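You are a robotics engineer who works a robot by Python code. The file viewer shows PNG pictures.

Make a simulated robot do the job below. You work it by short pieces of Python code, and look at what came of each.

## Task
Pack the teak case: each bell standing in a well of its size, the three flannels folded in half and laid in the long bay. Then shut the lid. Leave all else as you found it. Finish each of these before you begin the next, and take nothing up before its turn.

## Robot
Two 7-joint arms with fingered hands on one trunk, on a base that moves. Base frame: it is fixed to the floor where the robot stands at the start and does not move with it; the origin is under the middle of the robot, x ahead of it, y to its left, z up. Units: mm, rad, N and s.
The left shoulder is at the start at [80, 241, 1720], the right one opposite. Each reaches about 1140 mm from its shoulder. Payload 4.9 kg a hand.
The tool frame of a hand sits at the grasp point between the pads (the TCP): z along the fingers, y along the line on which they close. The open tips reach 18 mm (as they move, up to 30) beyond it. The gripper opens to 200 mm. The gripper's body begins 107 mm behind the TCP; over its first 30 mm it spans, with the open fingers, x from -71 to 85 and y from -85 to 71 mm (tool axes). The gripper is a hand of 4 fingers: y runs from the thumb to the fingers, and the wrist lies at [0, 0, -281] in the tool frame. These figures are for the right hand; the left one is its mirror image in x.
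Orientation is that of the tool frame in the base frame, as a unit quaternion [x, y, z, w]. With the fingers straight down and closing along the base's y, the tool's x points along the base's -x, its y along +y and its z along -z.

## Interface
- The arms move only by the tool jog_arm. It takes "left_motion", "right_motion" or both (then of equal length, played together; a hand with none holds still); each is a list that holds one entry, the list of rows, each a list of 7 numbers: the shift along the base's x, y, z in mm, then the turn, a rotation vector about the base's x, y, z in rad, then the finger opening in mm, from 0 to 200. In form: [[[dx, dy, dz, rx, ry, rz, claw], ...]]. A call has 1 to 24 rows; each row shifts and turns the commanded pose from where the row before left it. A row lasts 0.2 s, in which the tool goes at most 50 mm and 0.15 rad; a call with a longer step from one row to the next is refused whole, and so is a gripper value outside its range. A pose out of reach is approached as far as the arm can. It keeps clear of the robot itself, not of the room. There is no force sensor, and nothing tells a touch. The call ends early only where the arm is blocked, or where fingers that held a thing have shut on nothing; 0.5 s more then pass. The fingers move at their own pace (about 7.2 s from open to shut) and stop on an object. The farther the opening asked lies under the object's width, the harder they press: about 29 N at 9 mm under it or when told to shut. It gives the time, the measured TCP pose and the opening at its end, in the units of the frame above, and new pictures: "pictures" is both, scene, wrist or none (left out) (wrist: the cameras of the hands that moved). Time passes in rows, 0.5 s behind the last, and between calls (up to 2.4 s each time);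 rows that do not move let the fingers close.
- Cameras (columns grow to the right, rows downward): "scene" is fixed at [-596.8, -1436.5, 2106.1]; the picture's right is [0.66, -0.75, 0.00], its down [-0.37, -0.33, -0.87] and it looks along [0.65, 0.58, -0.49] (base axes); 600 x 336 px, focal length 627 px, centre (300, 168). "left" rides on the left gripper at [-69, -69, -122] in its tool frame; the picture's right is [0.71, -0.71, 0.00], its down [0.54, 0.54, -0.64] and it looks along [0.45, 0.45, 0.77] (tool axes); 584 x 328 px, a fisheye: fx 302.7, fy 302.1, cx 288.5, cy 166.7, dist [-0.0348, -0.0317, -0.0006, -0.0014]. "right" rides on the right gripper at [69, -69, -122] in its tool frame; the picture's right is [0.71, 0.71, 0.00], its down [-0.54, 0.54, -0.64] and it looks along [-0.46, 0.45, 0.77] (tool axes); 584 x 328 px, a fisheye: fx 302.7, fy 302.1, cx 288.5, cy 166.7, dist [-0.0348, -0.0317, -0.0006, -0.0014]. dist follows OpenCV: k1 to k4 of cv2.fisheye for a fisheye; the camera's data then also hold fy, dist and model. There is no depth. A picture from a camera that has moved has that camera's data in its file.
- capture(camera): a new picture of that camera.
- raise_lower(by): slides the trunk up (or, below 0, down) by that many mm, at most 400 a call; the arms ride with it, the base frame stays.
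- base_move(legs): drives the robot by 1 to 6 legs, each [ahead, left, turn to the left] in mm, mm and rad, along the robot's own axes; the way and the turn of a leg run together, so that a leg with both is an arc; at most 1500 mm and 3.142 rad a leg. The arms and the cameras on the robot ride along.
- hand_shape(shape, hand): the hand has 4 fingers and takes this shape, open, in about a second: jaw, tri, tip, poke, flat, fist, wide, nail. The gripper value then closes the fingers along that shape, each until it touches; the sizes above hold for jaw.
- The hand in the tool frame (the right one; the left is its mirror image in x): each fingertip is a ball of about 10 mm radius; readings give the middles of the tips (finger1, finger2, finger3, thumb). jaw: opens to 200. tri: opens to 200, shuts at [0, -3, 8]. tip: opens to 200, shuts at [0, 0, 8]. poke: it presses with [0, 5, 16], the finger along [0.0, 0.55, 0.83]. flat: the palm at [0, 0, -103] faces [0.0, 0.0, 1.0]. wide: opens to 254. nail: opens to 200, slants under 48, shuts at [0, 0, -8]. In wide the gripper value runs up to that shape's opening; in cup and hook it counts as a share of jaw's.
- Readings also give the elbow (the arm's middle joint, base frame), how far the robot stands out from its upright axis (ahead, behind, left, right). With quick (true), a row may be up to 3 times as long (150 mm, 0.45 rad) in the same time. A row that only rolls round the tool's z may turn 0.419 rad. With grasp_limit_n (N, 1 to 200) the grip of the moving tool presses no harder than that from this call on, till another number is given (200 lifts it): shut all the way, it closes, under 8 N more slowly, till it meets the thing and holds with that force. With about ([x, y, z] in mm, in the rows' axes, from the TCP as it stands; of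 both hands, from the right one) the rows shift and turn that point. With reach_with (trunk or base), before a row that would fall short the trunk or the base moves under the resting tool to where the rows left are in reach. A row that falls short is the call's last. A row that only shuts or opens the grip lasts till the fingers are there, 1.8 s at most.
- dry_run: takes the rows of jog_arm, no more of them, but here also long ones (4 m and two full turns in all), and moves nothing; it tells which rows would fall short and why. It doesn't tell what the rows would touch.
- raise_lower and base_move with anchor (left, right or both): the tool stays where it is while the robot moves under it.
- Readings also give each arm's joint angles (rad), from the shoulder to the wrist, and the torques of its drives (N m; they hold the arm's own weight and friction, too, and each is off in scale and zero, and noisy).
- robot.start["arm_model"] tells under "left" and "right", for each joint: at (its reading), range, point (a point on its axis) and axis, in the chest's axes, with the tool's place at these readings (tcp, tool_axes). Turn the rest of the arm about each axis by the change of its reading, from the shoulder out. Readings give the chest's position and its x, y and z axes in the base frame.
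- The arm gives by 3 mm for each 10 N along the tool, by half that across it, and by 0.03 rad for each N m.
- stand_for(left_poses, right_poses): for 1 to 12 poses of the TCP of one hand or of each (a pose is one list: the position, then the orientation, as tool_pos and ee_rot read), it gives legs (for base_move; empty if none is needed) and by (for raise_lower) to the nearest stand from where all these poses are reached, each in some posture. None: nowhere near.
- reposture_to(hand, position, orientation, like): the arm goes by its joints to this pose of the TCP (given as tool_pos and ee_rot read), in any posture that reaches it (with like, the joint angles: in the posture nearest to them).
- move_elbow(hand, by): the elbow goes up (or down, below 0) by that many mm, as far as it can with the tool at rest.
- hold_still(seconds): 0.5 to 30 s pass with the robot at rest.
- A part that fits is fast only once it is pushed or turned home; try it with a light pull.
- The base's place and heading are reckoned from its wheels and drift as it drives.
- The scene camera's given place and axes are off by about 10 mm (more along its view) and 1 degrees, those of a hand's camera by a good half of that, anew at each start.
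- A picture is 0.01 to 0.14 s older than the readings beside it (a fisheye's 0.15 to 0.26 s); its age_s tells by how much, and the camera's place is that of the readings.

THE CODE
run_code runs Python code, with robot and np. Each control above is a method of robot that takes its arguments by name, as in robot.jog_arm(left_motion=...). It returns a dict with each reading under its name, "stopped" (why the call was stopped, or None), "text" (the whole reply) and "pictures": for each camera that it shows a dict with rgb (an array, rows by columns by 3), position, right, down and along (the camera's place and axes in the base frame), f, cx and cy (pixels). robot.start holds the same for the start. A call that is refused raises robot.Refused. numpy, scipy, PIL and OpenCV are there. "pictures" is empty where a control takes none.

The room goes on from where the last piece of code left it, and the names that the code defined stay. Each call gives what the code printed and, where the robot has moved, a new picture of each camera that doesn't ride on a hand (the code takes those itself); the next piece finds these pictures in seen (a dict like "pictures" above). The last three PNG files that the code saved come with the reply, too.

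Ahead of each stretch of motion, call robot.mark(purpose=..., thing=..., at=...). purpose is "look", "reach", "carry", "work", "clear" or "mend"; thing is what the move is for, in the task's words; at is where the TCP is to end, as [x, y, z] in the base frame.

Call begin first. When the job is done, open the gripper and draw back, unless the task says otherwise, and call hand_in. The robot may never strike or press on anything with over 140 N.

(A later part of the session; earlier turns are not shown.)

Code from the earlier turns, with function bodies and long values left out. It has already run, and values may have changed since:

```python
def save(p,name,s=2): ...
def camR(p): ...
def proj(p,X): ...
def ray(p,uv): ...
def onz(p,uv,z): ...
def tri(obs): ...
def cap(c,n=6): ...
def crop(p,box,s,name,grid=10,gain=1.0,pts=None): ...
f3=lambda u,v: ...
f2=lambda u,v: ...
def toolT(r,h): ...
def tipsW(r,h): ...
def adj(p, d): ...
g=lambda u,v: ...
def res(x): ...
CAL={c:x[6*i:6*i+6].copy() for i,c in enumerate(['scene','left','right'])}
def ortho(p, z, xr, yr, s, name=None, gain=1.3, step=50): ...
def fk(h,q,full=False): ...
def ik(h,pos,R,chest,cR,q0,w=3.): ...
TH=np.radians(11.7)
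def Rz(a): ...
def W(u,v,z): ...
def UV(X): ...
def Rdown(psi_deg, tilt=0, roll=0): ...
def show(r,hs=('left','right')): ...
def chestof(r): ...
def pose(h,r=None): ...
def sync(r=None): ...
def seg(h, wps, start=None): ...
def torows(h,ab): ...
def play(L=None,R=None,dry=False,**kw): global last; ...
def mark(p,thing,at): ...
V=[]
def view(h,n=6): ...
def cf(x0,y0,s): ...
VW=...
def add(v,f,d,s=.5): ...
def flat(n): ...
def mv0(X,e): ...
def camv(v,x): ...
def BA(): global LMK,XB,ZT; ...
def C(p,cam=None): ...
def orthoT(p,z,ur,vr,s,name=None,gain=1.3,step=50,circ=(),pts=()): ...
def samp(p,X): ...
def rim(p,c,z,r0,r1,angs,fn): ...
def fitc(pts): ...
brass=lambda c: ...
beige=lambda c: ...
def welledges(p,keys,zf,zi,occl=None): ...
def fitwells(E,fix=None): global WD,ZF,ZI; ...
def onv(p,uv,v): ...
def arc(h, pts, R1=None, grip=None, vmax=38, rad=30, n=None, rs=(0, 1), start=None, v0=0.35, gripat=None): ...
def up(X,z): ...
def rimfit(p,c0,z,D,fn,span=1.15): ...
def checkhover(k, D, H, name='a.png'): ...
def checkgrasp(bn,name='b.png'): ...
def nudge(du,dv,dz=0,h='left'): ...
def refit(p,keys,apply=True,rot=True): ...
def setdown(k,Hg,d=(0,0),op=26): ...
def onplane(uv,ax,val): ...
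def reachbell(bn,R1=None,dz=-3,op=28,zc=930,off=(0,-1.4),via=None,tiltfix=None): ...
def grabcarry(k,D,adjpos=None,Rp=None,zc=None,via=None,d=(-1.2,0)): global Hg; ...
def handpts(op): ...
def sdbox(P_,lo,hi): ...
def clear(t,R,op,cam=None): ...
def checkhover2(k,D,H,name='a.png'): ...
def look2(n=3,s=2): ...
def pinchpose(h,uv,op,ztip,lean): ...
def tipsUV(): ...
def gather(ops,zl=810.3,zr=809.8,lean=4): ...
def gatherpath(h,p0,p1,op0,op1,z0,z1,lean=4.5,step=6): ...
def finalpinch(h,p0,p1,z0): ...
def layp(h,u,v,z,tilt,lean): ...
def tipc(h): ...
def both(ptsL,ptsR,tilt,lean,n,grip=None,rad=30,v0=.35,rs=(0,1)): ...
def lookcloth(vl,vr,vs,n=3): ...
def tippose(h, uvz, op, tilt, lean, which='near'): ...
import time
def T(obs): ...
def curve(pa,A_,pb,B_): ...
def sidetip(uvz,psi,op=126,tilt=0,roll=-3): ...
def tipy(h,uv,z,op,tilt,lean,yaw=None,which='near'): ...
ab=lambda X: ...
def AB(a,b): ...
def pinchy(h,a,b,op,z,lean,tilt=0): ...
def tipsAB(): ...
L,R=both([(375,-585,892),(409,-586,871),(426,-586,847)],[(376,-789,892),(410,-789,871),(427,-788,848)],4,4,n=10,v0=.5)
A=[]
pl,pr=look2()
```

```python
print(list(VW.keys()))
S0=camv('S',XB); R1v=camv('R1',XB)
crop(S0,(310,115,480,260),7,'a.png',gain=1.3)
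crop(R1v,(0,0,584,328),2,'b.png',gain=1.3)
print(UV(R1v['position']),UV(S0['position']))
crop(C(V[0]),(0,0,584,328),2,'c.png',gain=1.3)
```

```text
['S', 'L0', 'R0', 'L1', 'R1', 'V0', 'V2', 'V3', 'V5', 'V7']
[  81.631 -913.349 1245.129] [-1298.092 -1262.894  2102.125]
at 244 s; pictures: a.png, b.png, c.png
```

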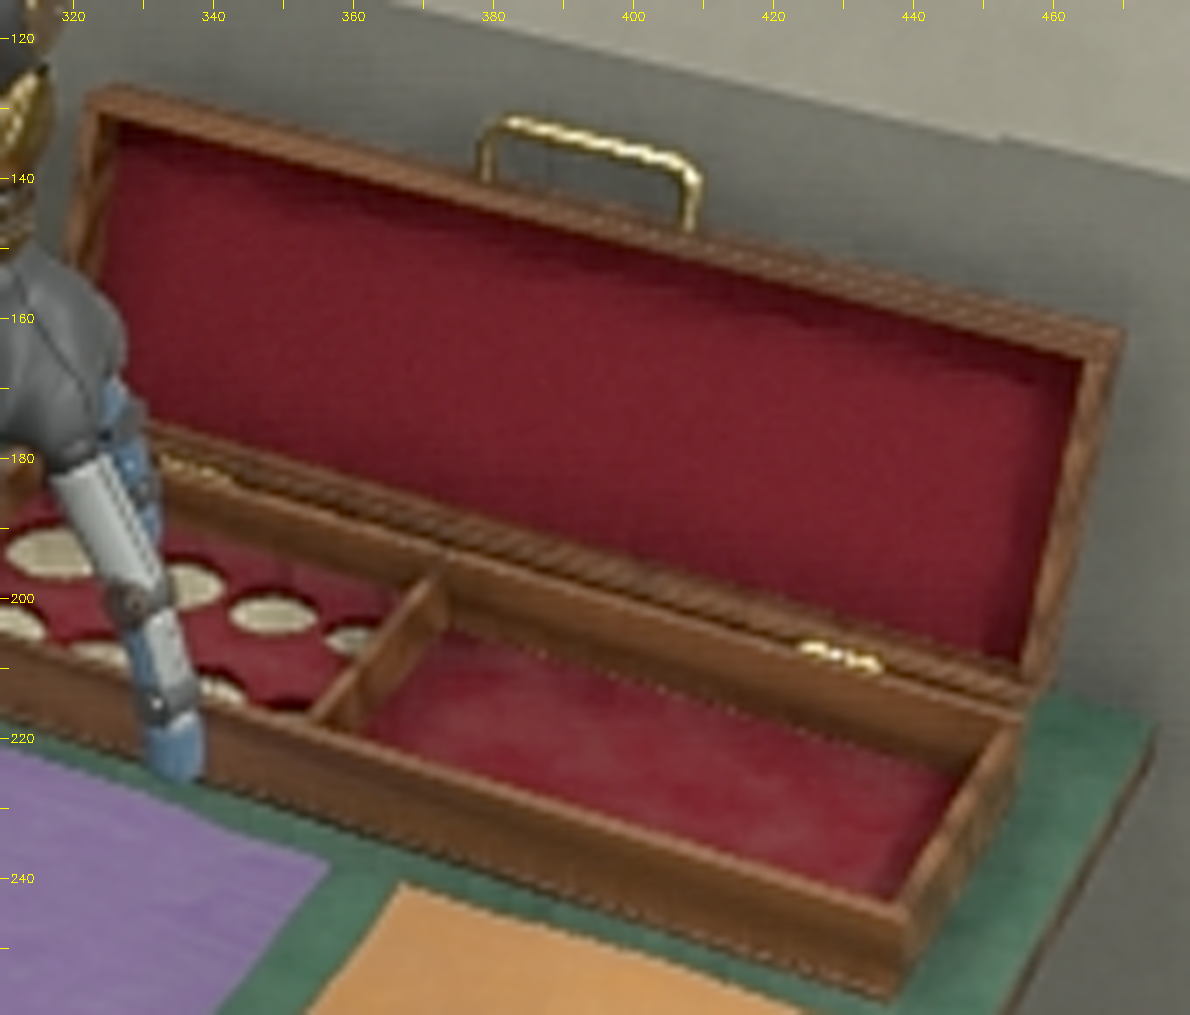

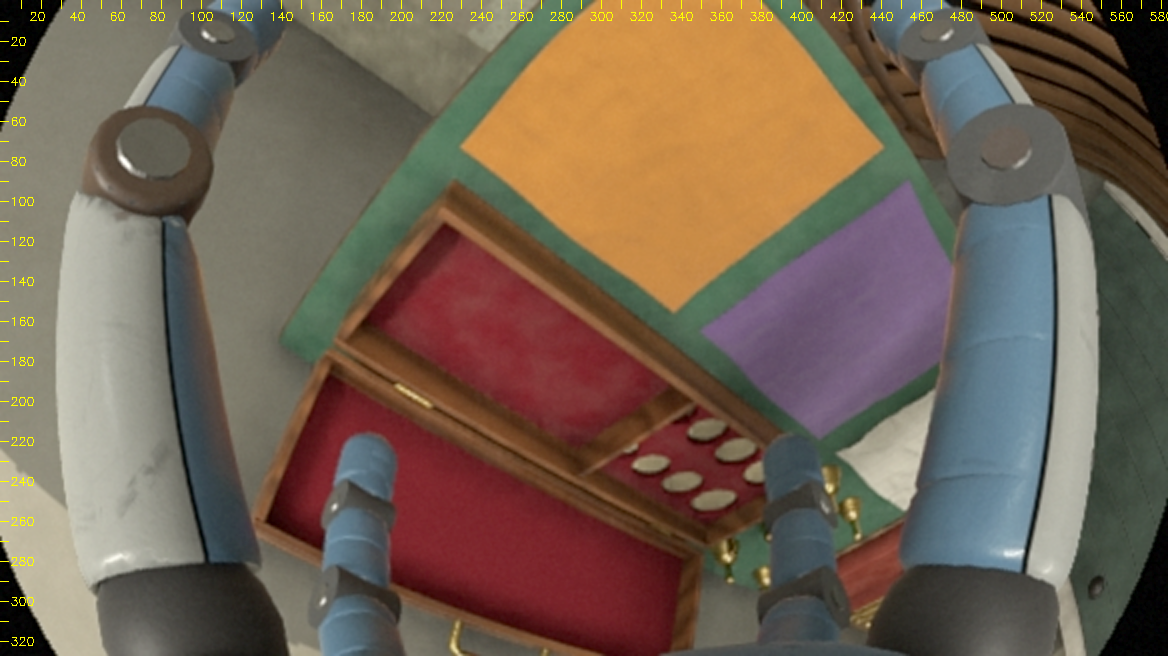

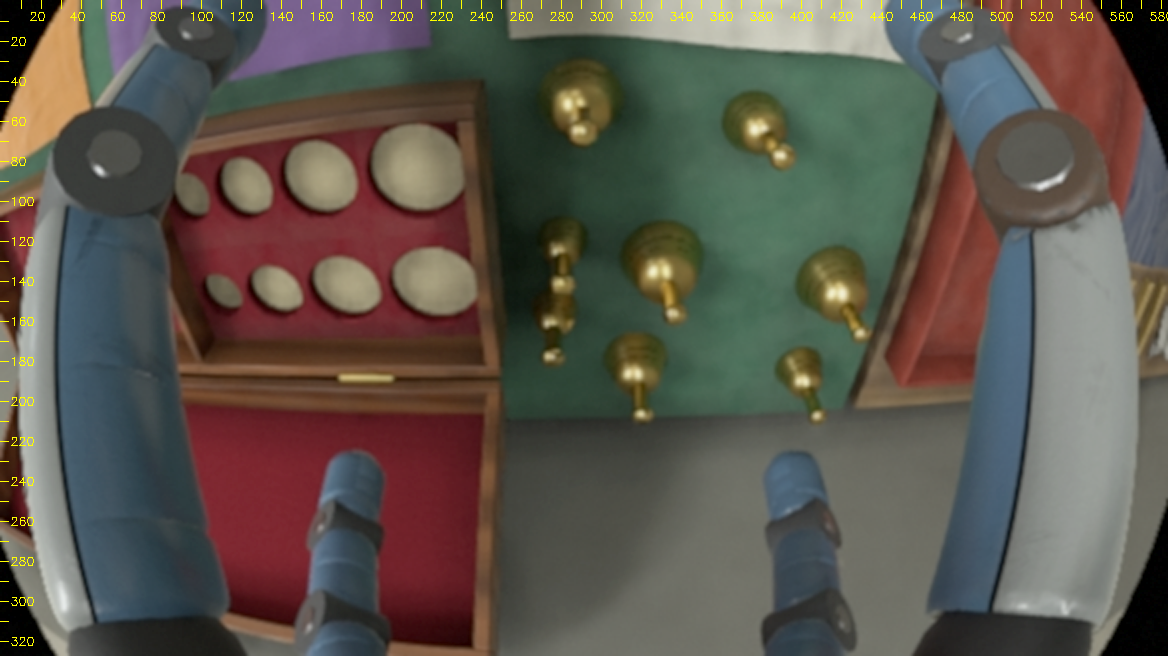

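```python
crop(R1v,(110,240,360,328),5,'a.png',gain=1.5)
Sn=adj(cap('scene',10),CAL['scene'])
crop(S0,(365,120,425,160),16,'b.png',gain=1.3)
for i,uvs in ((95,[(150,83),(200,81),(266,79)]),(97,[(165,90),(200,88),(263,86)]),(103,[(215,2),(260,42),(296,72)]),(125,[(2,88),(60,70),(120,56),(176,49)]),(123,[(2,113),(38,104)])):
    p=C(V[i]); print(i,[UV(onz(p,uv,0)).round(0)[:2].tolist() for uv in uvs])
print([UV(onz(R1v,uv,0)).round(0)[:2].tolist() for uv in [(155,18),(185,40),(212,60)]])
crop(cap('scene',6),(0,0,600,336),2,'c.png',gain=1.3)
```

```text
95 [[614.0, -1447.0], [620.0, -1237.0], [618.0, -997.0]]
97 [[619.0, -1377.0], [619.0, -1234.0], [616.0, -1004.0]]
103 [[620.0, -1056.0], [626.0, -851.0], [620.0, -692.0]]
125 [[575.0, -2662.0], [612.0, -1926.0], [615.0, -1520.0], [622.0, -1252.0]]
123 [[606.0, -2613.0], [619.0, -2030.0]]
[[636.0, -1190.0], [638.0, -1009.0], [639.0, -853.0]]
at 244 s; pictures: a.png, b.png, c.png
```

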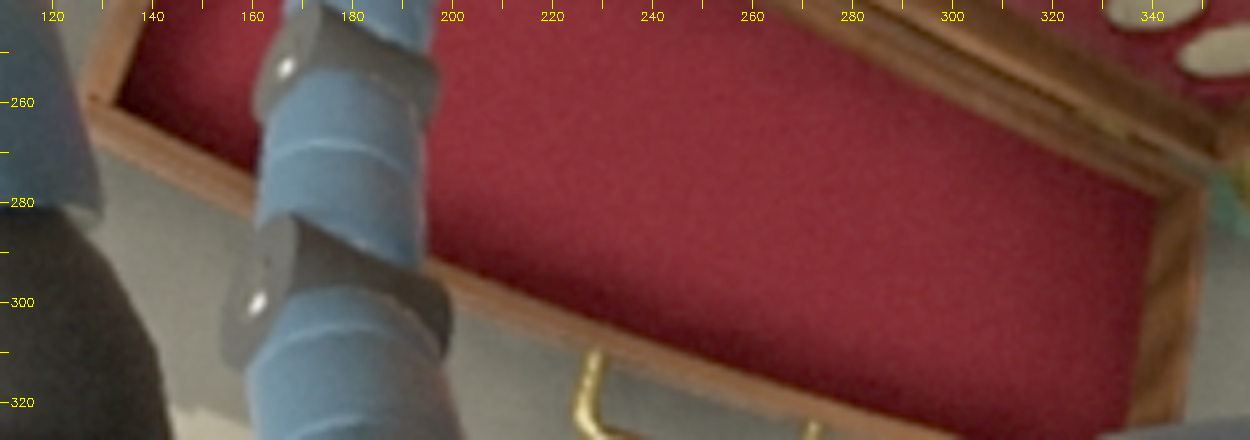

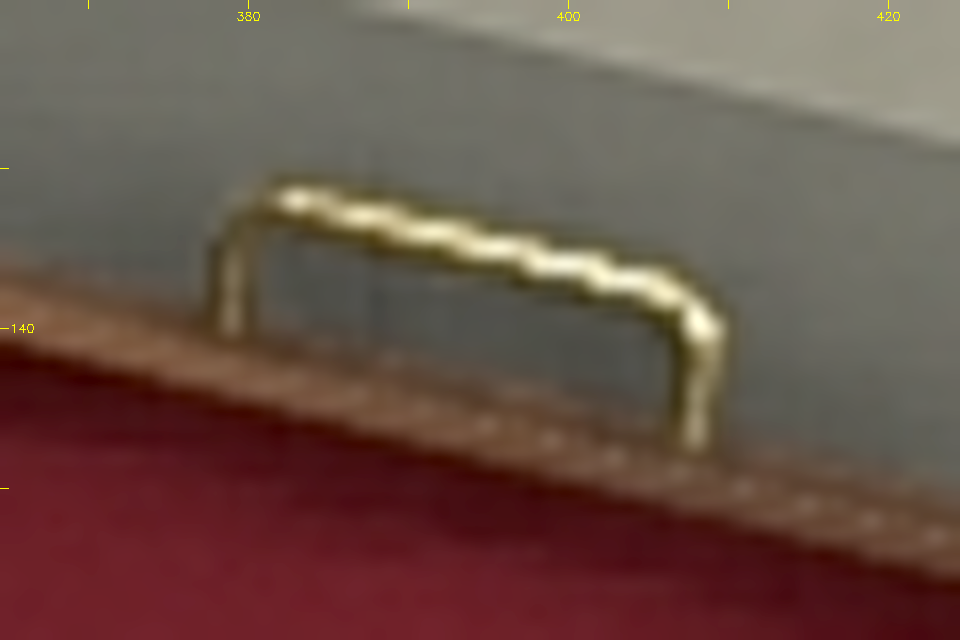

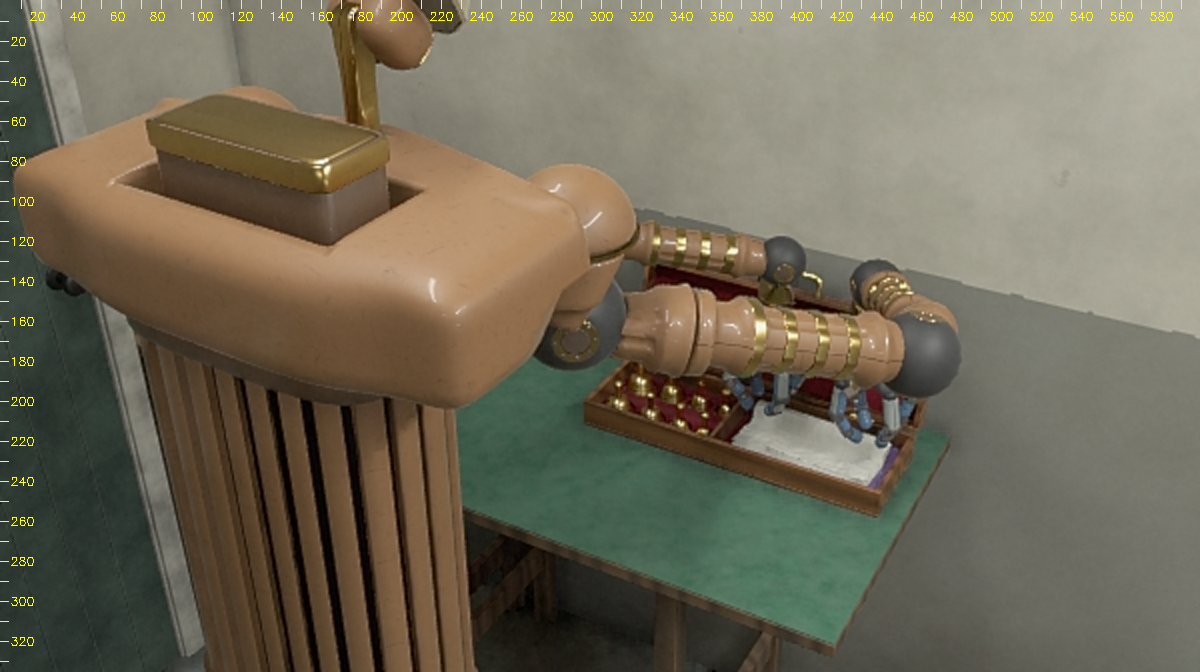

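```python
print('right post base'); T([(S0,(407.8,147.5)),(R1v,(229,310))])
print('right post bend'); T([(S0,(408.3,140.3)),(R1v,(226.3,321))])
print('left post base'); T([(S0,(379,140.3)),(R1v,(272.5,324))])
print('lid inner top right corner'); T([(S0,(464.5,166)),(R1v,(132.7,260.5))])
print('lid outer top right corner'); T([(S0,(469,163.5)),(R1v,(126,263))])
print('right hinge'); T([(S0,(429.5,208.5)),(R1v,(207,197))])
for uv in [(382.5,132.3),(394,134.8),(405,137.5)]:
    for v in (-520,-565,-610): print(uv,v,onv(S0,uv,v).round(1))
for i in (90,91,92,93,126,127,128,129,106,107): 
    pass
crop(C(V[107]),(190,200,420,328),5,'a.png',gain=1.5)
crop(C(V[92]),(480,130,584,328),5,'b.png',gain=1.5)
```

```text
right post base
[ 565.4 -616.5 1025.5] [[0.0, -0.0], [0.0, -0.0]]
right post bend
[ 582.3 -609.9 1044.5] [[-0.0, 0.0], [-0.0, 0.0]]
left post base
[ 562.8 -507.  1026.5] [[-0.0, 0.1], [-0.1, 0.1]]
lid inner top right corner
[ 536.2 -830.2 1026.4] [[0.1, 0.1], [0.2, 0.2]]
lid outer top right corner
[ 571.3 -834.9 1020.1] [[-0.1, -0.1], [-0.1, -0.2]]
right hinge
[ 498.8 -740.3  845.6] [[0.3, 0.2], [0.4, 0.4]]
(382.5, 132.3) -520 [ 558.8 -520.  1064.3]
(382.5, 132.3) -565 [ 446.3 -565.  1127.2]
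(382.5, 132.3) -610 [ 333.9 -610.  1190.1]
(394, 134.8) -520 [ 675.3 -520.  1000.6]
(394, 134.8) -565 [ 555.8 -565.  1067.3]
(394, 134.8) -610 [ 436.3 -610.  1134. ]
(405, 137.5) -520 [ 799.4 -520.   931.3]
(405, 137.5) -565 [ 672.3 -565.  1002.2]
(405, 137.5) -610 [ 545.3 -610.  1073.2]
at 244 s; pictures: a.png, b.png
```

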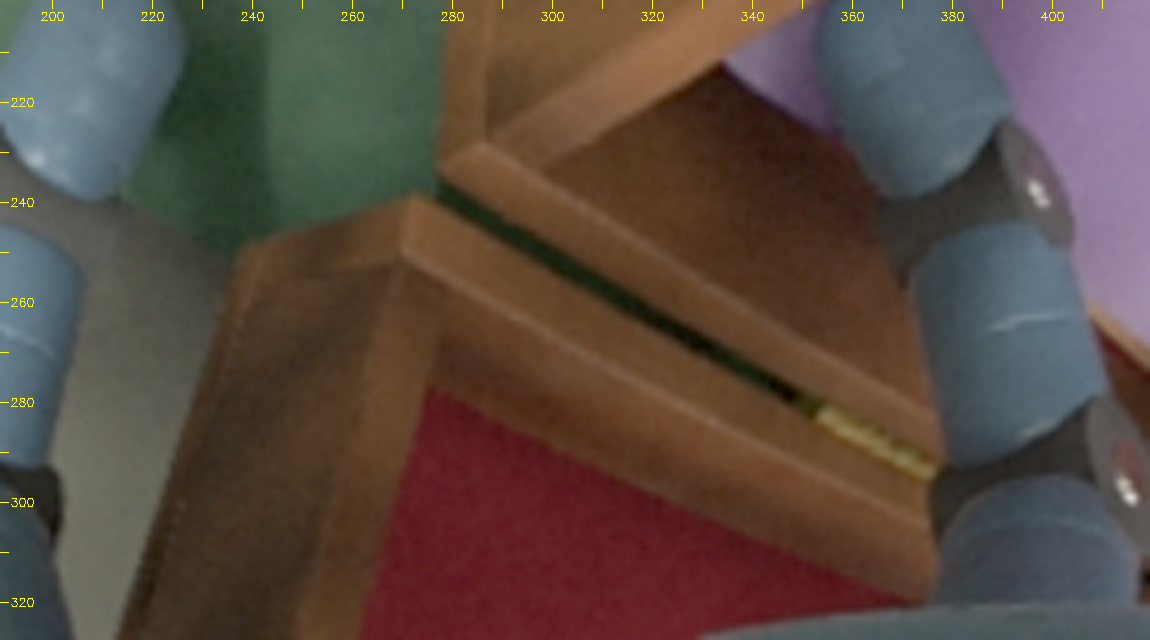

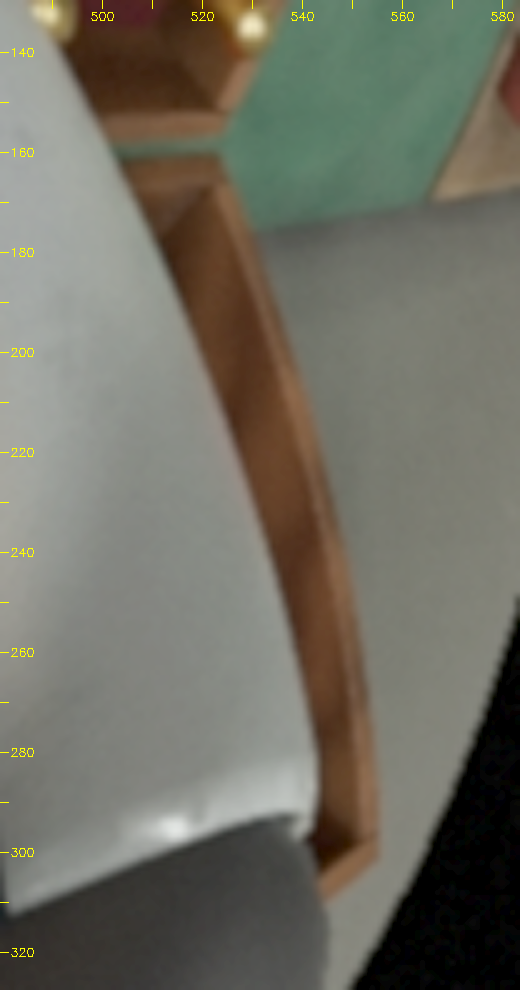

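```python
def brass(p,box):
    x0,y0,x1,y1=box; im=p['rgb'][y0:y1,x0:x1].astype(float)
    w=np.clip(im[...,1]+im[...,0]-2*im[...,2]*.5-200,0,None)*(im[...,1]>.78*im[...,0])
    ys,xs=np.mgrid[y0:y1,x0:x1]; return (w*xs).sum()/w.sum(),(w*ys).sum()/w.sum()
def linetri(obs):
    A_=[];b_=[]
    for p,uv in obs:
        d=ray(p,uv)@Rz(TH); c=UV(p['position']); n=np.array([d[2],-d[0]]); n/=np.linalg.norm(n); A_.append(n); b_.append(n@c[[0,2]])
    A_=np.array(A_); b_=np.array(b_); x=np.linalg.lstsq(A_,b_,rcond=None)[0]; return x,(A_@x-b_).round(2)
obs=[]
for i,box in ((93,(340,166,366,178)),(91,(355,215,382,227)),(107,(348,276,378,298)),(105,(342,278,378,300)),(103,(316,292,352,314)),(125,(306,225,326,236)),(123,(158,264,186,274)),(87,(165,258,178,268)),(95,(420,295,442,306))):
    p=C(V[i]); uv=brass(p,box); obs.append((p,uv)); print(i,np.round(uv,1),UV(p['position']).round(0))
print(linetri(obs))
obs=[]
for i,box in ((86,(244,274,268,284)),(122,(242,285,274,294)),(90,(498,191,532,203)),(126,(510,197,528,207)),(110,(210,303,240,311)),(80,(220,314,248,323)),(0,(167,184,198,193))):
    p=C(V[i]); uv=brass(p,box); obs.append((p,uv)); print(i,np.round(uv,1),UV(p['position']).round(0))
print(linetri(obs))
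```

```text
93 [353.6 171.2] [ 304. -778. 1041.]
91 [366.4 220.4] [ 329. -778.  970.]
code124:5: RuntimeWarning: invalid value encountered in scalar divide
  ys,xs=np.mgrid[y0:y1,x0:x1]; return (w*xs).sum()/w.sum(),(w*ys).sum()/w.sum()
107 [nan nan] [ 388. -934.  963.]
105 [nan nan] [ 382. -931.  963.]
103 [nan nan] [ 355. -935.  964.]
125 [317.1 230.3] [ 229. -783. 1027.]
123 [171.5 269. ] [  61. -547. 1045.]
87 [170.9 262.7] [  86. -538. 1042.]
95 [430.4 300. ] [ 246. -863.  971.]
Traceback (most recent call last):
  File "code124", line 14, in <module>
    print(linetri(obs))
          ~~~~~~~^^^^^
  File "code124", line 10, in linetri
    A_=np.array(A_); b_=np.array(b_); x=np.linalg.lstsq(A_,b_,rcond=None)[0]; return x,(A_@x-b_).round(2)
                                        ~~~~~~~~~~~~~~~^^^^^^^^^^^^^^^^^^
numpy.linalg.LinAlgError: SVD did not converge in Linear Least Squares
at 244 s; pictures: none, as the robot has not moved
```

```python
obs=[(C(V[i]),uv) for i,uv in ((93,(353.6,171.2)),(91,(366.4,220.4)),(107,(364,287.5)),(125,(317.1,230.3)),(123,(171.5,269)),(87,(170.9,262.7)),(95,(430.4,300)),(129,(367,192)))]
print(linetri(obs))
obs=[]
for i,box in ((86,(244,274,268,284)),(122,(242,285,274,294)),(90,(498,191,532,203)),(126,(510,197,528,207)),(110,(210,303,240,311)),(80,(220,314,248,323)),(0,(167,184,198,193))):
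    p=C(V[i]); uv=brass(p,box)
    if np.isfinite(uv[0]): obs.append((p,uv)); print(i,np.round(uv,1),UV(p['position']).round(0))
print(linetri(obs))
# lid top rim line (inner/outer edge) from side views
p=C(V[92]); print([onv(p,uv,-293).round(1) for uv in [(555,301),(524,161),(552,270),(546,230)]])
p=C(V[0]); print([onv(p,uv,-289).round(1) for uv in [(250,190),(249,324),(249,260)]])
p=C(V[107]); print([onv(p,uv,-845).round(1) for uv in [(273,239),(270,251),(238,250),(250,328),(213,328),(278,233),(287,228)]])
```

```text
(array([495.937, 850.443]), array([-0.89, -0.08,  1.18,  0.56,  0.35, -0.04, -0.48, -0.6 ]))
86 [252.9 278.6] [  95. -340. 1037.]
122 [250.6 288.3] [  51. -347. 1039.]
110 [222.2 306.6] [  11. -302.  946.]
80 [232.7 318. ] [  73. -321.  920.]
0 [180.4 188.4] [ 208. -238. 1144.]
(array([487.382, 853.699]), array([ 0.39, -0.64, -0.05,  0.23,  0.08]))
[array([ 540. , -293. , 1032.2]), array([ 492.2, -293. ,  855. ]), array([ 531.1, -293. ,  991.5]), array([ 516.2, -293. ,  943.4])]
[array([ 503.9, -289. ,  838.7]), array([ 602.1, -289. , 1000.9]), array([ 557.7, -289. ,  921.4])]
[array([ 496.9, -845. ,  854.5]), array([ 498.6, -845. ,  862.5]), array([ 533.1, -845. ,  845.6]), array([ 508.9, -845. ,  908.4]), array([ 547. , -845. ,  901.4]), array([ 492.8, -845. ,  852.1]), array([ 485.3, -845. ,  852.5])]
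at 244 s; pictures: none, as the robot has not moved
```

```python
HU,HZ=496.,850.5
def lidpt(a,r,t):  # a: lid angle (deg), r along the lid, t into its thickness
    a=np.radians(a); return np.array([HU-r*np.cos(a)+t*np.sin(a),HZ+r*np.sin(a)+t*np.cos(a)])
def clearL(t,R_,op,ang,cam='right'):
    S_=np.r_[handpts(op),[[69*(1 if cam=='right' else -1),-69,-122,25]]]
    P_=UV(S_[:,:3]@R_.T+t); r=S_[:,3]; a=np.radians(ang); du=P_[:,0]-HU; dz=P_[:,2]-HZ
    Ll=np.c_[-np.cos(a)*du+np.sin(a)*dz,P_[:,1],np.sin(a)*du+np.cos(a)*dz]
    o=dict(wall=614-P_[:,0],lid=sdbox(Ll,[0,-845,0],[194,-293,39]),case=sdbox(P_,[301,-845,800],[493,-293,849]),table=P_[:,2]-800)
    return {k:round(float((v-r).min()),1) for k,v in o.items()}
print(lidpt(105,194,0),lidpt(105,228,19))
RA=Rdown(45,42,0); XA=W(425,-690,1085)
Rr=arc('right',[W(415,-780,940),XA],R1=RA,grip=38,n=10,rad=60,rs=(.15,1))
RLh=Rdown(-45,10,0); XLh=W(170,-340,960)
Ll=arc('left',[W(415,-580,935),XLh],R1=RLh,grip=38,n=12,rad=50)
print([min(clearL(p[0],p[1],38,105).values()) for p in Rr]); print([min(clearL(p[0],p[1],38,105,'left').values()) for p in Ll])
Rr2=Rr+[Rr[-1]]*2
print([round(float(np.linalg.norm((a[0]-b[0])[:2]))) for a,b in zip(Ll,Rr2)])
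play(L=Ll,R=Rr,dry=True)
```

```text
[ 546.211 1037.89 ] [ 573.363 1065.814]
[25.2, 40.9, 53.7, 64.6, 73.9, 81.9, 89.5, 95.2, 100.2, 104.6]
[27.7, 47.6, 64.3, 69.7, 72.7, 76.7, 84.4, 93.0, 106.9, 121.6, 134.1, 138.6]
[200, 205, 216, 235, 256, 282, 310, 340, 368, 394, 418, 433]
every row is in reach
left fingertips at the last pose, as now bent (base frame): [[644.0, -249.0, 948.0], [684.0, -241.0, 955.0], [676.0, -201.0, 955.0], [636.0, -209.0, 948.0]]
right fingertips at the last pose, as now bent (base frame): [[965.0, -500.0, 1065.0], [995.0, -494.0, 1092.0], [1004.0, -534.0, 1091.0], [974.0, -540.0, 1065.0]]
at 244 s; pictures: scene
```

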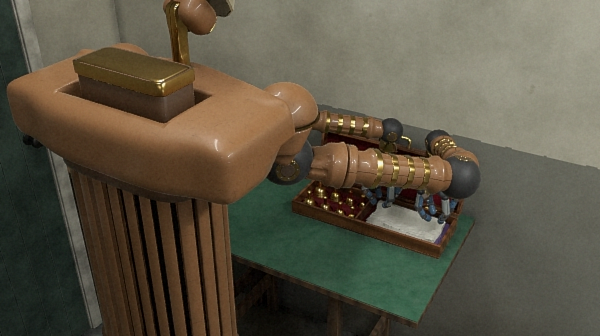

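```python
mark('reach','lid',XA)
r=play(L=Ll,R=Rr)
pl,pr=look2(6); pA=pr
```

```text
t 247.8 stopped None
left uvz [ 170.  -337.9  959.7] w 38.3 q [0.635, 1.145, -1.751, 2.269, 0.958, -1.723, 0.846] elb [ 119.   76. 1198.]
right uvz [ 424.2 -688.8 1084.3] w 38.3 q [1.164, 1.41, -1.695, 2.117, 0.733, -1.148, 0.309] elb [ -44. -997. 1313.]
  err [-0.4  2.1 -0.3] [-0.06  0.42 -0.43]
  err [-1.   1.  -0.7] [ 0.26  0.17 -0.32]
view 130
view 131
at 248 s; pictures: scene, a.png, b.png, c.png
```

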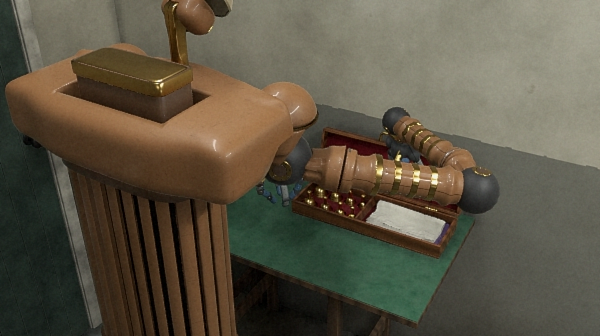

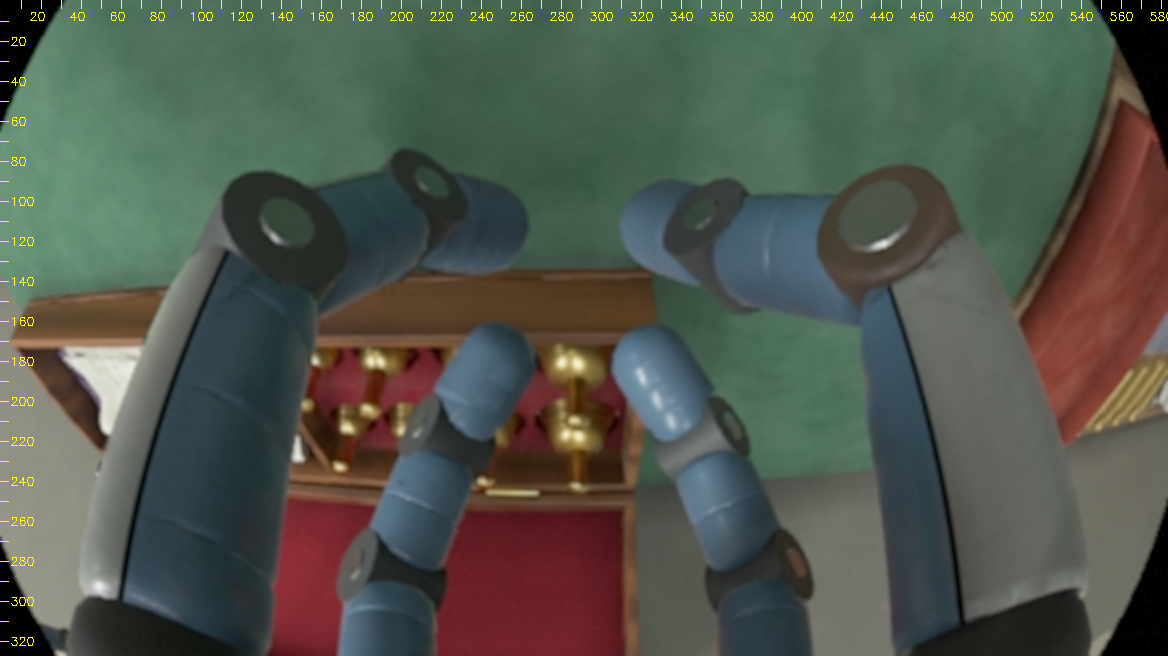

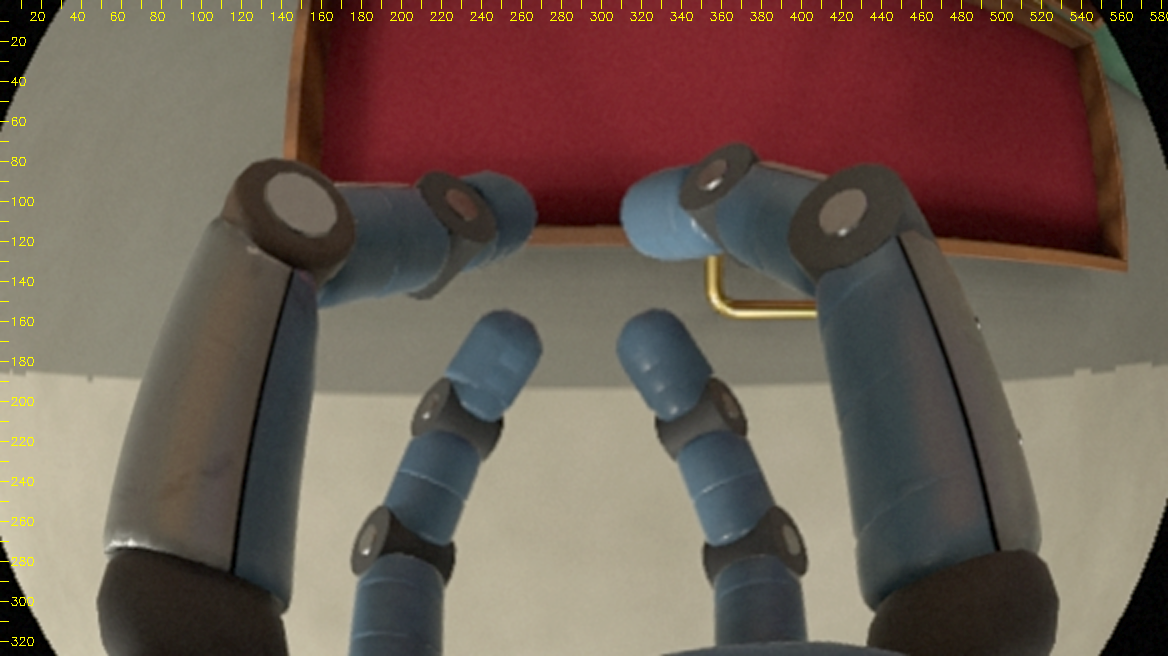

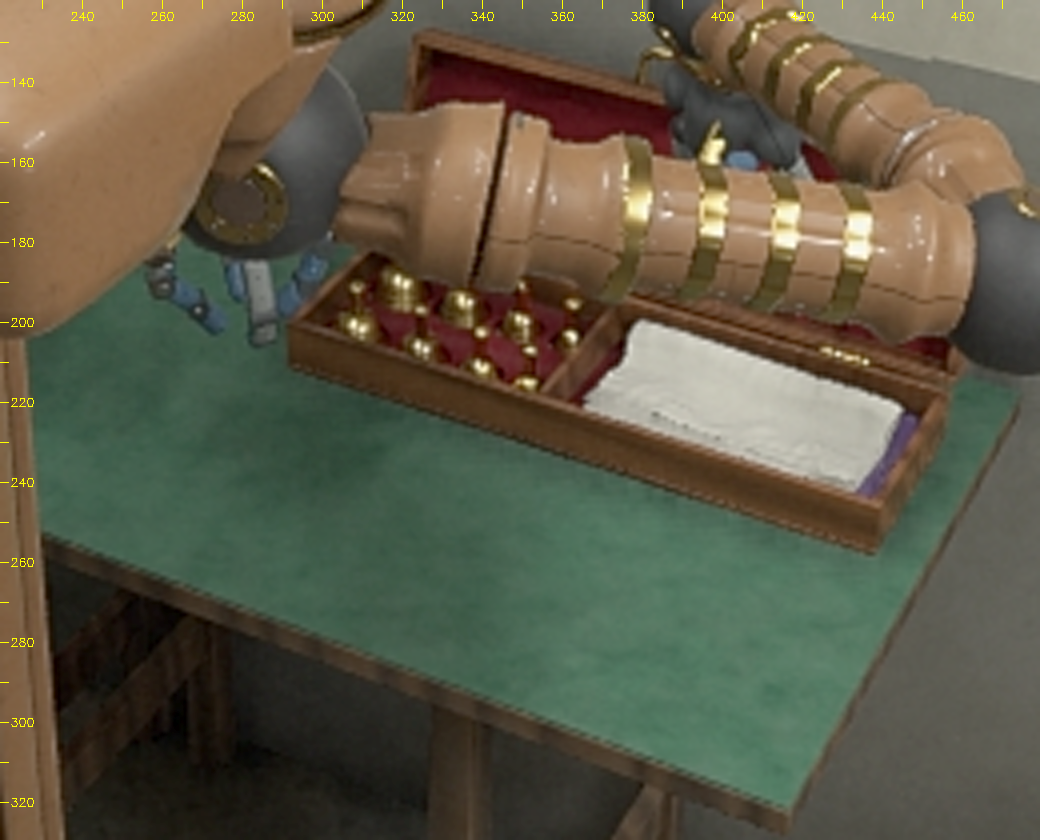

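```python
crop(pA,(330,105,430,175),10,'a.png',gain=1.2)
for u in (560,570,580):
    d=ray(pA,(385,154.5))@Rz(TH); c=UV(pA['position']); print((c+d*(u-c[0])/d[0]).round(1), (lambda d2:(c+d2*(u-c[0])/d2[0]).round(1))(ray(pA,(356,140))@Rz(TH)))
print(onv(pA,(563,135),-293).round(1))
RB=Rdown(45,50,0); XB_=W(571,-568,1062)-62*RB[:,2]
print(UV(XB_),clearL(XB_,RB,38,105),clearL(W(571,-568,1062)-4*RB[:,2],RB,38,105))
Rr=arc('right',[W(470,-585,1115),XB_],R1=RB,grip=38,n=7,rad=50)
print([min(clearL(p[0],p[1],38,105).values()) for p in Rr])
mark('reach','lid',XB_)
r=play(R=Rr); time.sleep(.3); pB=C(view('right',8)); crop(pB,(0,0,584,328),2,'b.png',gain=1.2); crop(pB,(190,70,390,200),6,'c.png',gain=1.2)
```

```text
[ 560.  -594.5 1061.6] [ 560. -624. 1047.]
[ 570.  -591.2 1059.9] [ 570.  -621.8 1044.8]
[ 580.  -588.  1058.2] [ 580.  -619.5 1042.6]
[ 540.1 -293.  1033. ]
[ 523.505 -568.    1101.853] {'wall': 61.2, 'lid': 42.4, 'case': 219.1, 'table': 268.1} {'wall': 16.8, 'lid': -6.3, 'case': 187.5, 'table': 230.8}
[102.0, 98.3, 95.0, 89.2, 71.1, 53.0, 42.4]
t 249.8 stopped None
right uvz [ 522.8 -566.6 1101.2] w 38.3 q [0.84, 1.358, -1.646, 1.925, 0.538, -1.196, 0.442] elb [  68. -909. 1293.]
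  err [-1.   1.2 -0.7] [0.01 0.1  0.12]
view 132
at 250 s; pictures: scene, a.png, b.png, c.png
```

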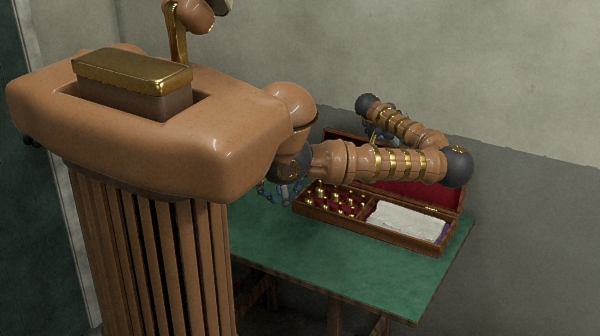

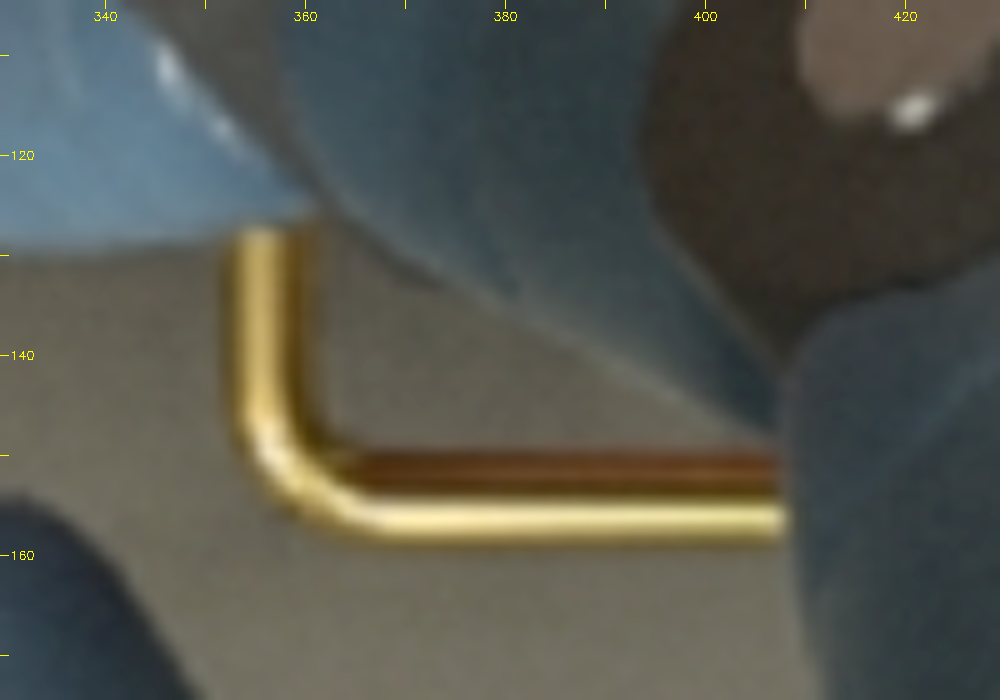

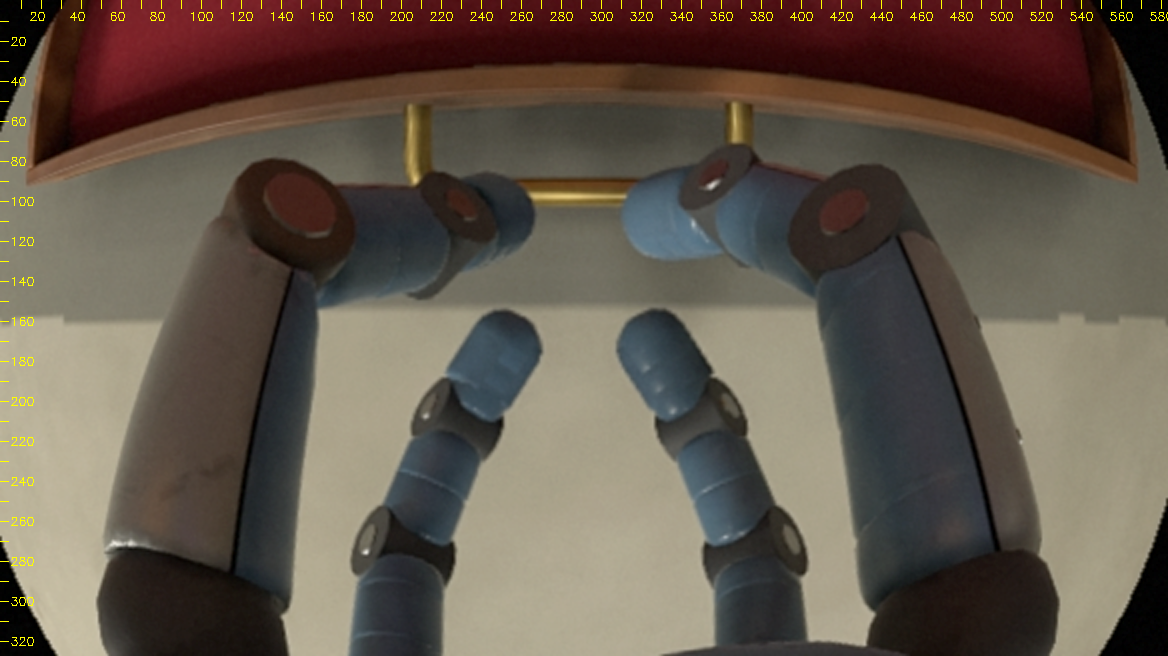

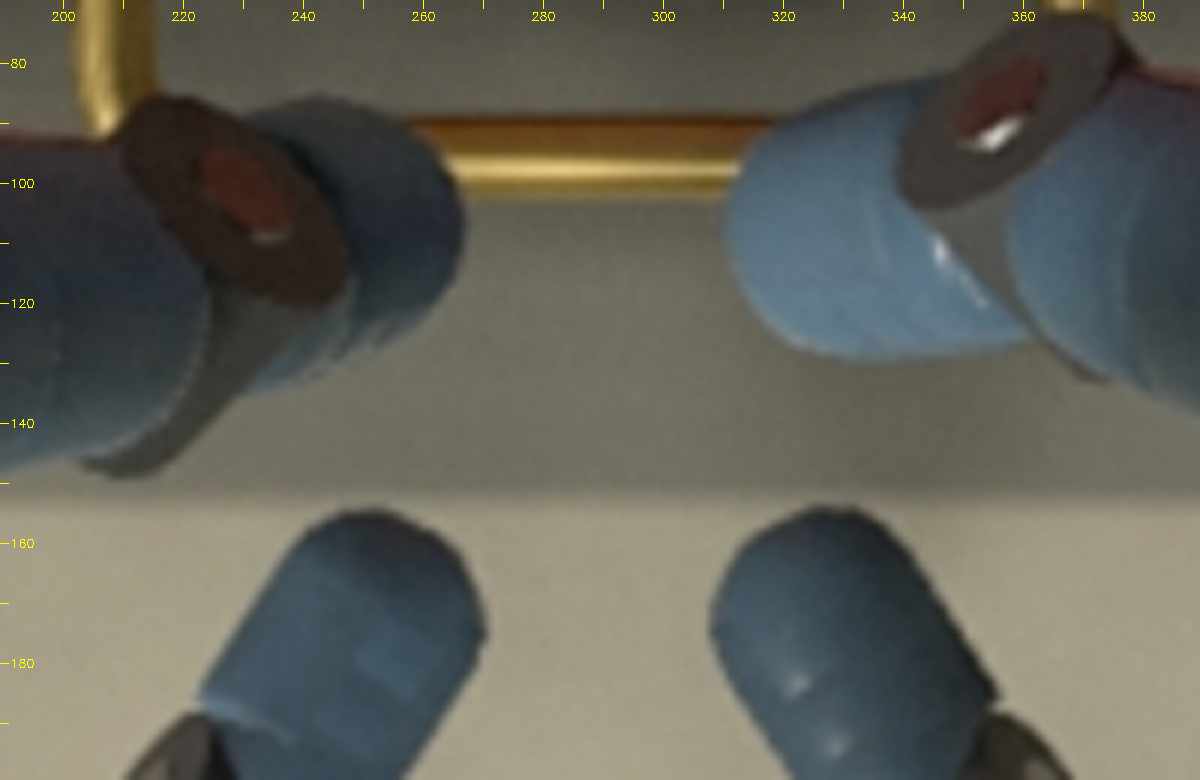

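```python
# post: match its centre line between the two views
def postfit(y):
    best=None
    for u in np.arange(540,600,.25):
        d=ray(pB,(208.8,y))@Rz(TH); c=UV(pB['position']); X=c+d*(u-c[0])/d[0]; q=proj(pA,W(*X)); e=abs(q[0]-356.3)
        if best is None or e<best[0]: best=(round(e,2),X.round(1),q.round(1))
    return best
for y in (52,62,72,82): print(y,postfit(y))
print('bar',linetri([(pA,(385,154.2)),(pB,(290,95.8))]))
T([(pA,(563,135)),(pB,(568,91))])
print(onv(pB,(568,91),-293).round(1),onv(pB,(14,84),-845).round(1),onv(pB,(14,91),-845).round(1))
for u in (565,570,575):
    o=[]
    for uv in [(290,95.8),(290,89),(290,102.6),(208.8,70),(368.5,62),(208.8,51),(290,41),(290,31),(290,50)]:
        d=ray(pB,uv)@Rz(TH); c=UV(pB['position']); o.append((c+d*(u-c[0])/d[0]).round(1).tolist())
    print(u,o)
print('dado',linetri([(pA,(290,196)),(pB,(290,152))]))
crop(pB,(190,20,390,110),6,'a.png',gain=1.5)
```

```text
52 (np.float64(0.03), array([ 561.5, -622.4, 1028.7]), array([356.3, 122.7]))
62 (np.float64(0.04), array([ 563.2, -622.3, 1035.7]), array([356.3, 129.8]))
72 (np.float64(0.03), array([ 565. , -622.4, 1042.7]), array([356.3, 136.9]))
82 (np.float64(0.06), array([ 566.5, -622.4, 1049.6]), array([356.4, 143.9]))
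bar (array([ 583.302, 1057.311]), array([-0., -0.]))
[ 545.8 -283.3 1031.6] [[0.4, 0.2], [-0.5, -0.4]]
[ 539.  -293.  1034.7] [ 545.8 -845.  1023.4] [ 548.1 -845.  1030.6]
565 [[565.0, -566.4, 1061.5], [565.0, -566.4, 1056.8], [565.0, -566.4, 1066.2], [565.0, -622.5, 1041.2], [565.0, -511.6, 1035.6], [565.0, -623.4, 1026.5], [565.0, -566.2, 1021.4], [565.0, -566.2, 1013.3], [565.0, -566.2, 1028.4]]
570 [[570.0, -566.4, 1060.4], [570.0, -566.4, 1055.5], [570.0, -566.4, 1065.1], [570.0, -623.9, 1039.5], [570.0, -510.2, 1033.8], [570.0, -624.9, 1024.5], [570.0, -566.2, 1019.2], [570.0, -566.1, 1011.0], [570.0, -566.2, 1026.4]]
575 [[575.0, -566.4, 1059.2], [575.0, -566.3, 1054.3], [575.0, -566.4, 1064.1], [575.0, -625.3, 1037.8], [575.0, -508.8, 1032.0], [575.0, -626.3, 1022.4], [575.0, -566.2, 1017.0], [575.0, -566.1, 1008.6], [575.0, -566.2, 1024.4]]
dado (array([ 230.696, 1112.238]), array([0., 0.]))
at 250 s; pictures: a.png
```

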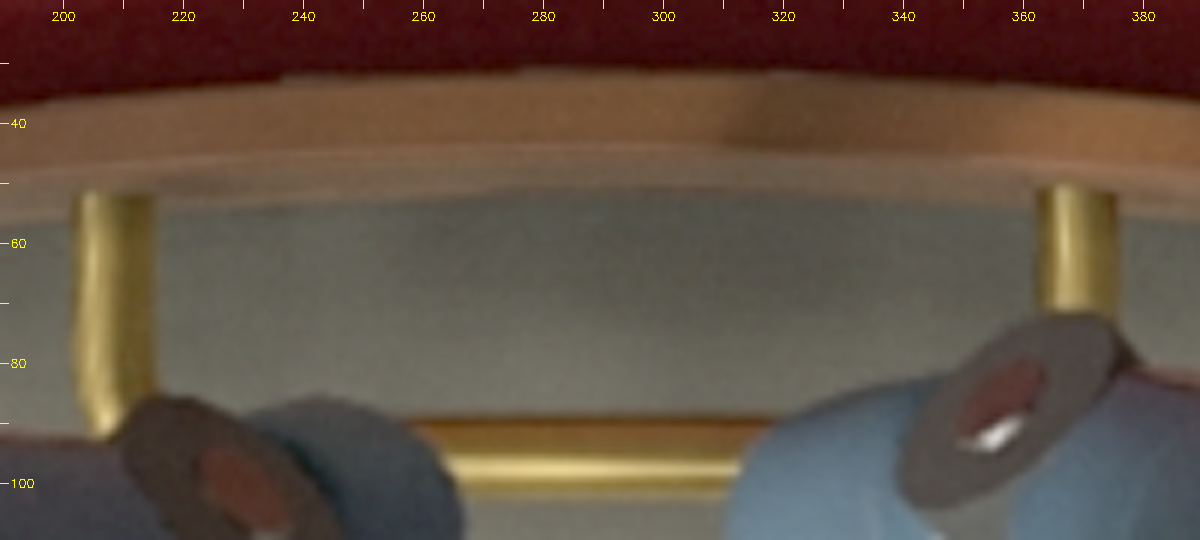

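```python
BAR=np.array([569.3,-567,1060.5])
RG=Rdown(45,30,0); XG=W(*BAR)-1*RG[:,2]; XP=XG-30*RG[:,2]
print(clearL(XG,RG,38,103.6))
Rr=arc('right',[XP+np.array([0,0,4.])-8*RG[:,2],XP],R1=RG,grip=38,n=5,rad=15,rs=(0,.9))
print([min(clearL(p[0],p[1],38,103.6).values()) for p in Rr])
mark('reach','lid',XG)
r=play(R=Rr); time.sleep(.3); pC=C(view('right',8)); crop(pC,(0,0,584,328),2,'b.png',gain=1.2); crop(pC,(190,70,390,200),6,'c.png',gain=1.2)
print(proj(pC,W(*BAR)), proj(pC,W(565,-622.4,1042.7)))
```

```text
{'wall': 7.0, 'lid': -2.2, 'case': 193.8, 'table': 234.2}
[36.9, 34.0, 30.3, 24.3, 21.1]
t 251.2 stopped None
right uvz [ 553.6 -565.8 1087.1] w 38.3 q [0.684, 1.449, -1.567, 1.606, 1.021, -1.26, 0.176] elb [ 117. -862. 1336.]
  err [-0.5  1.1 -0.2] [-0.13  0.01  0.07]
view 133
[287.947 122.383] [199.648  96.054]
at 251 s; pictures: scene, b.png, c.png
```

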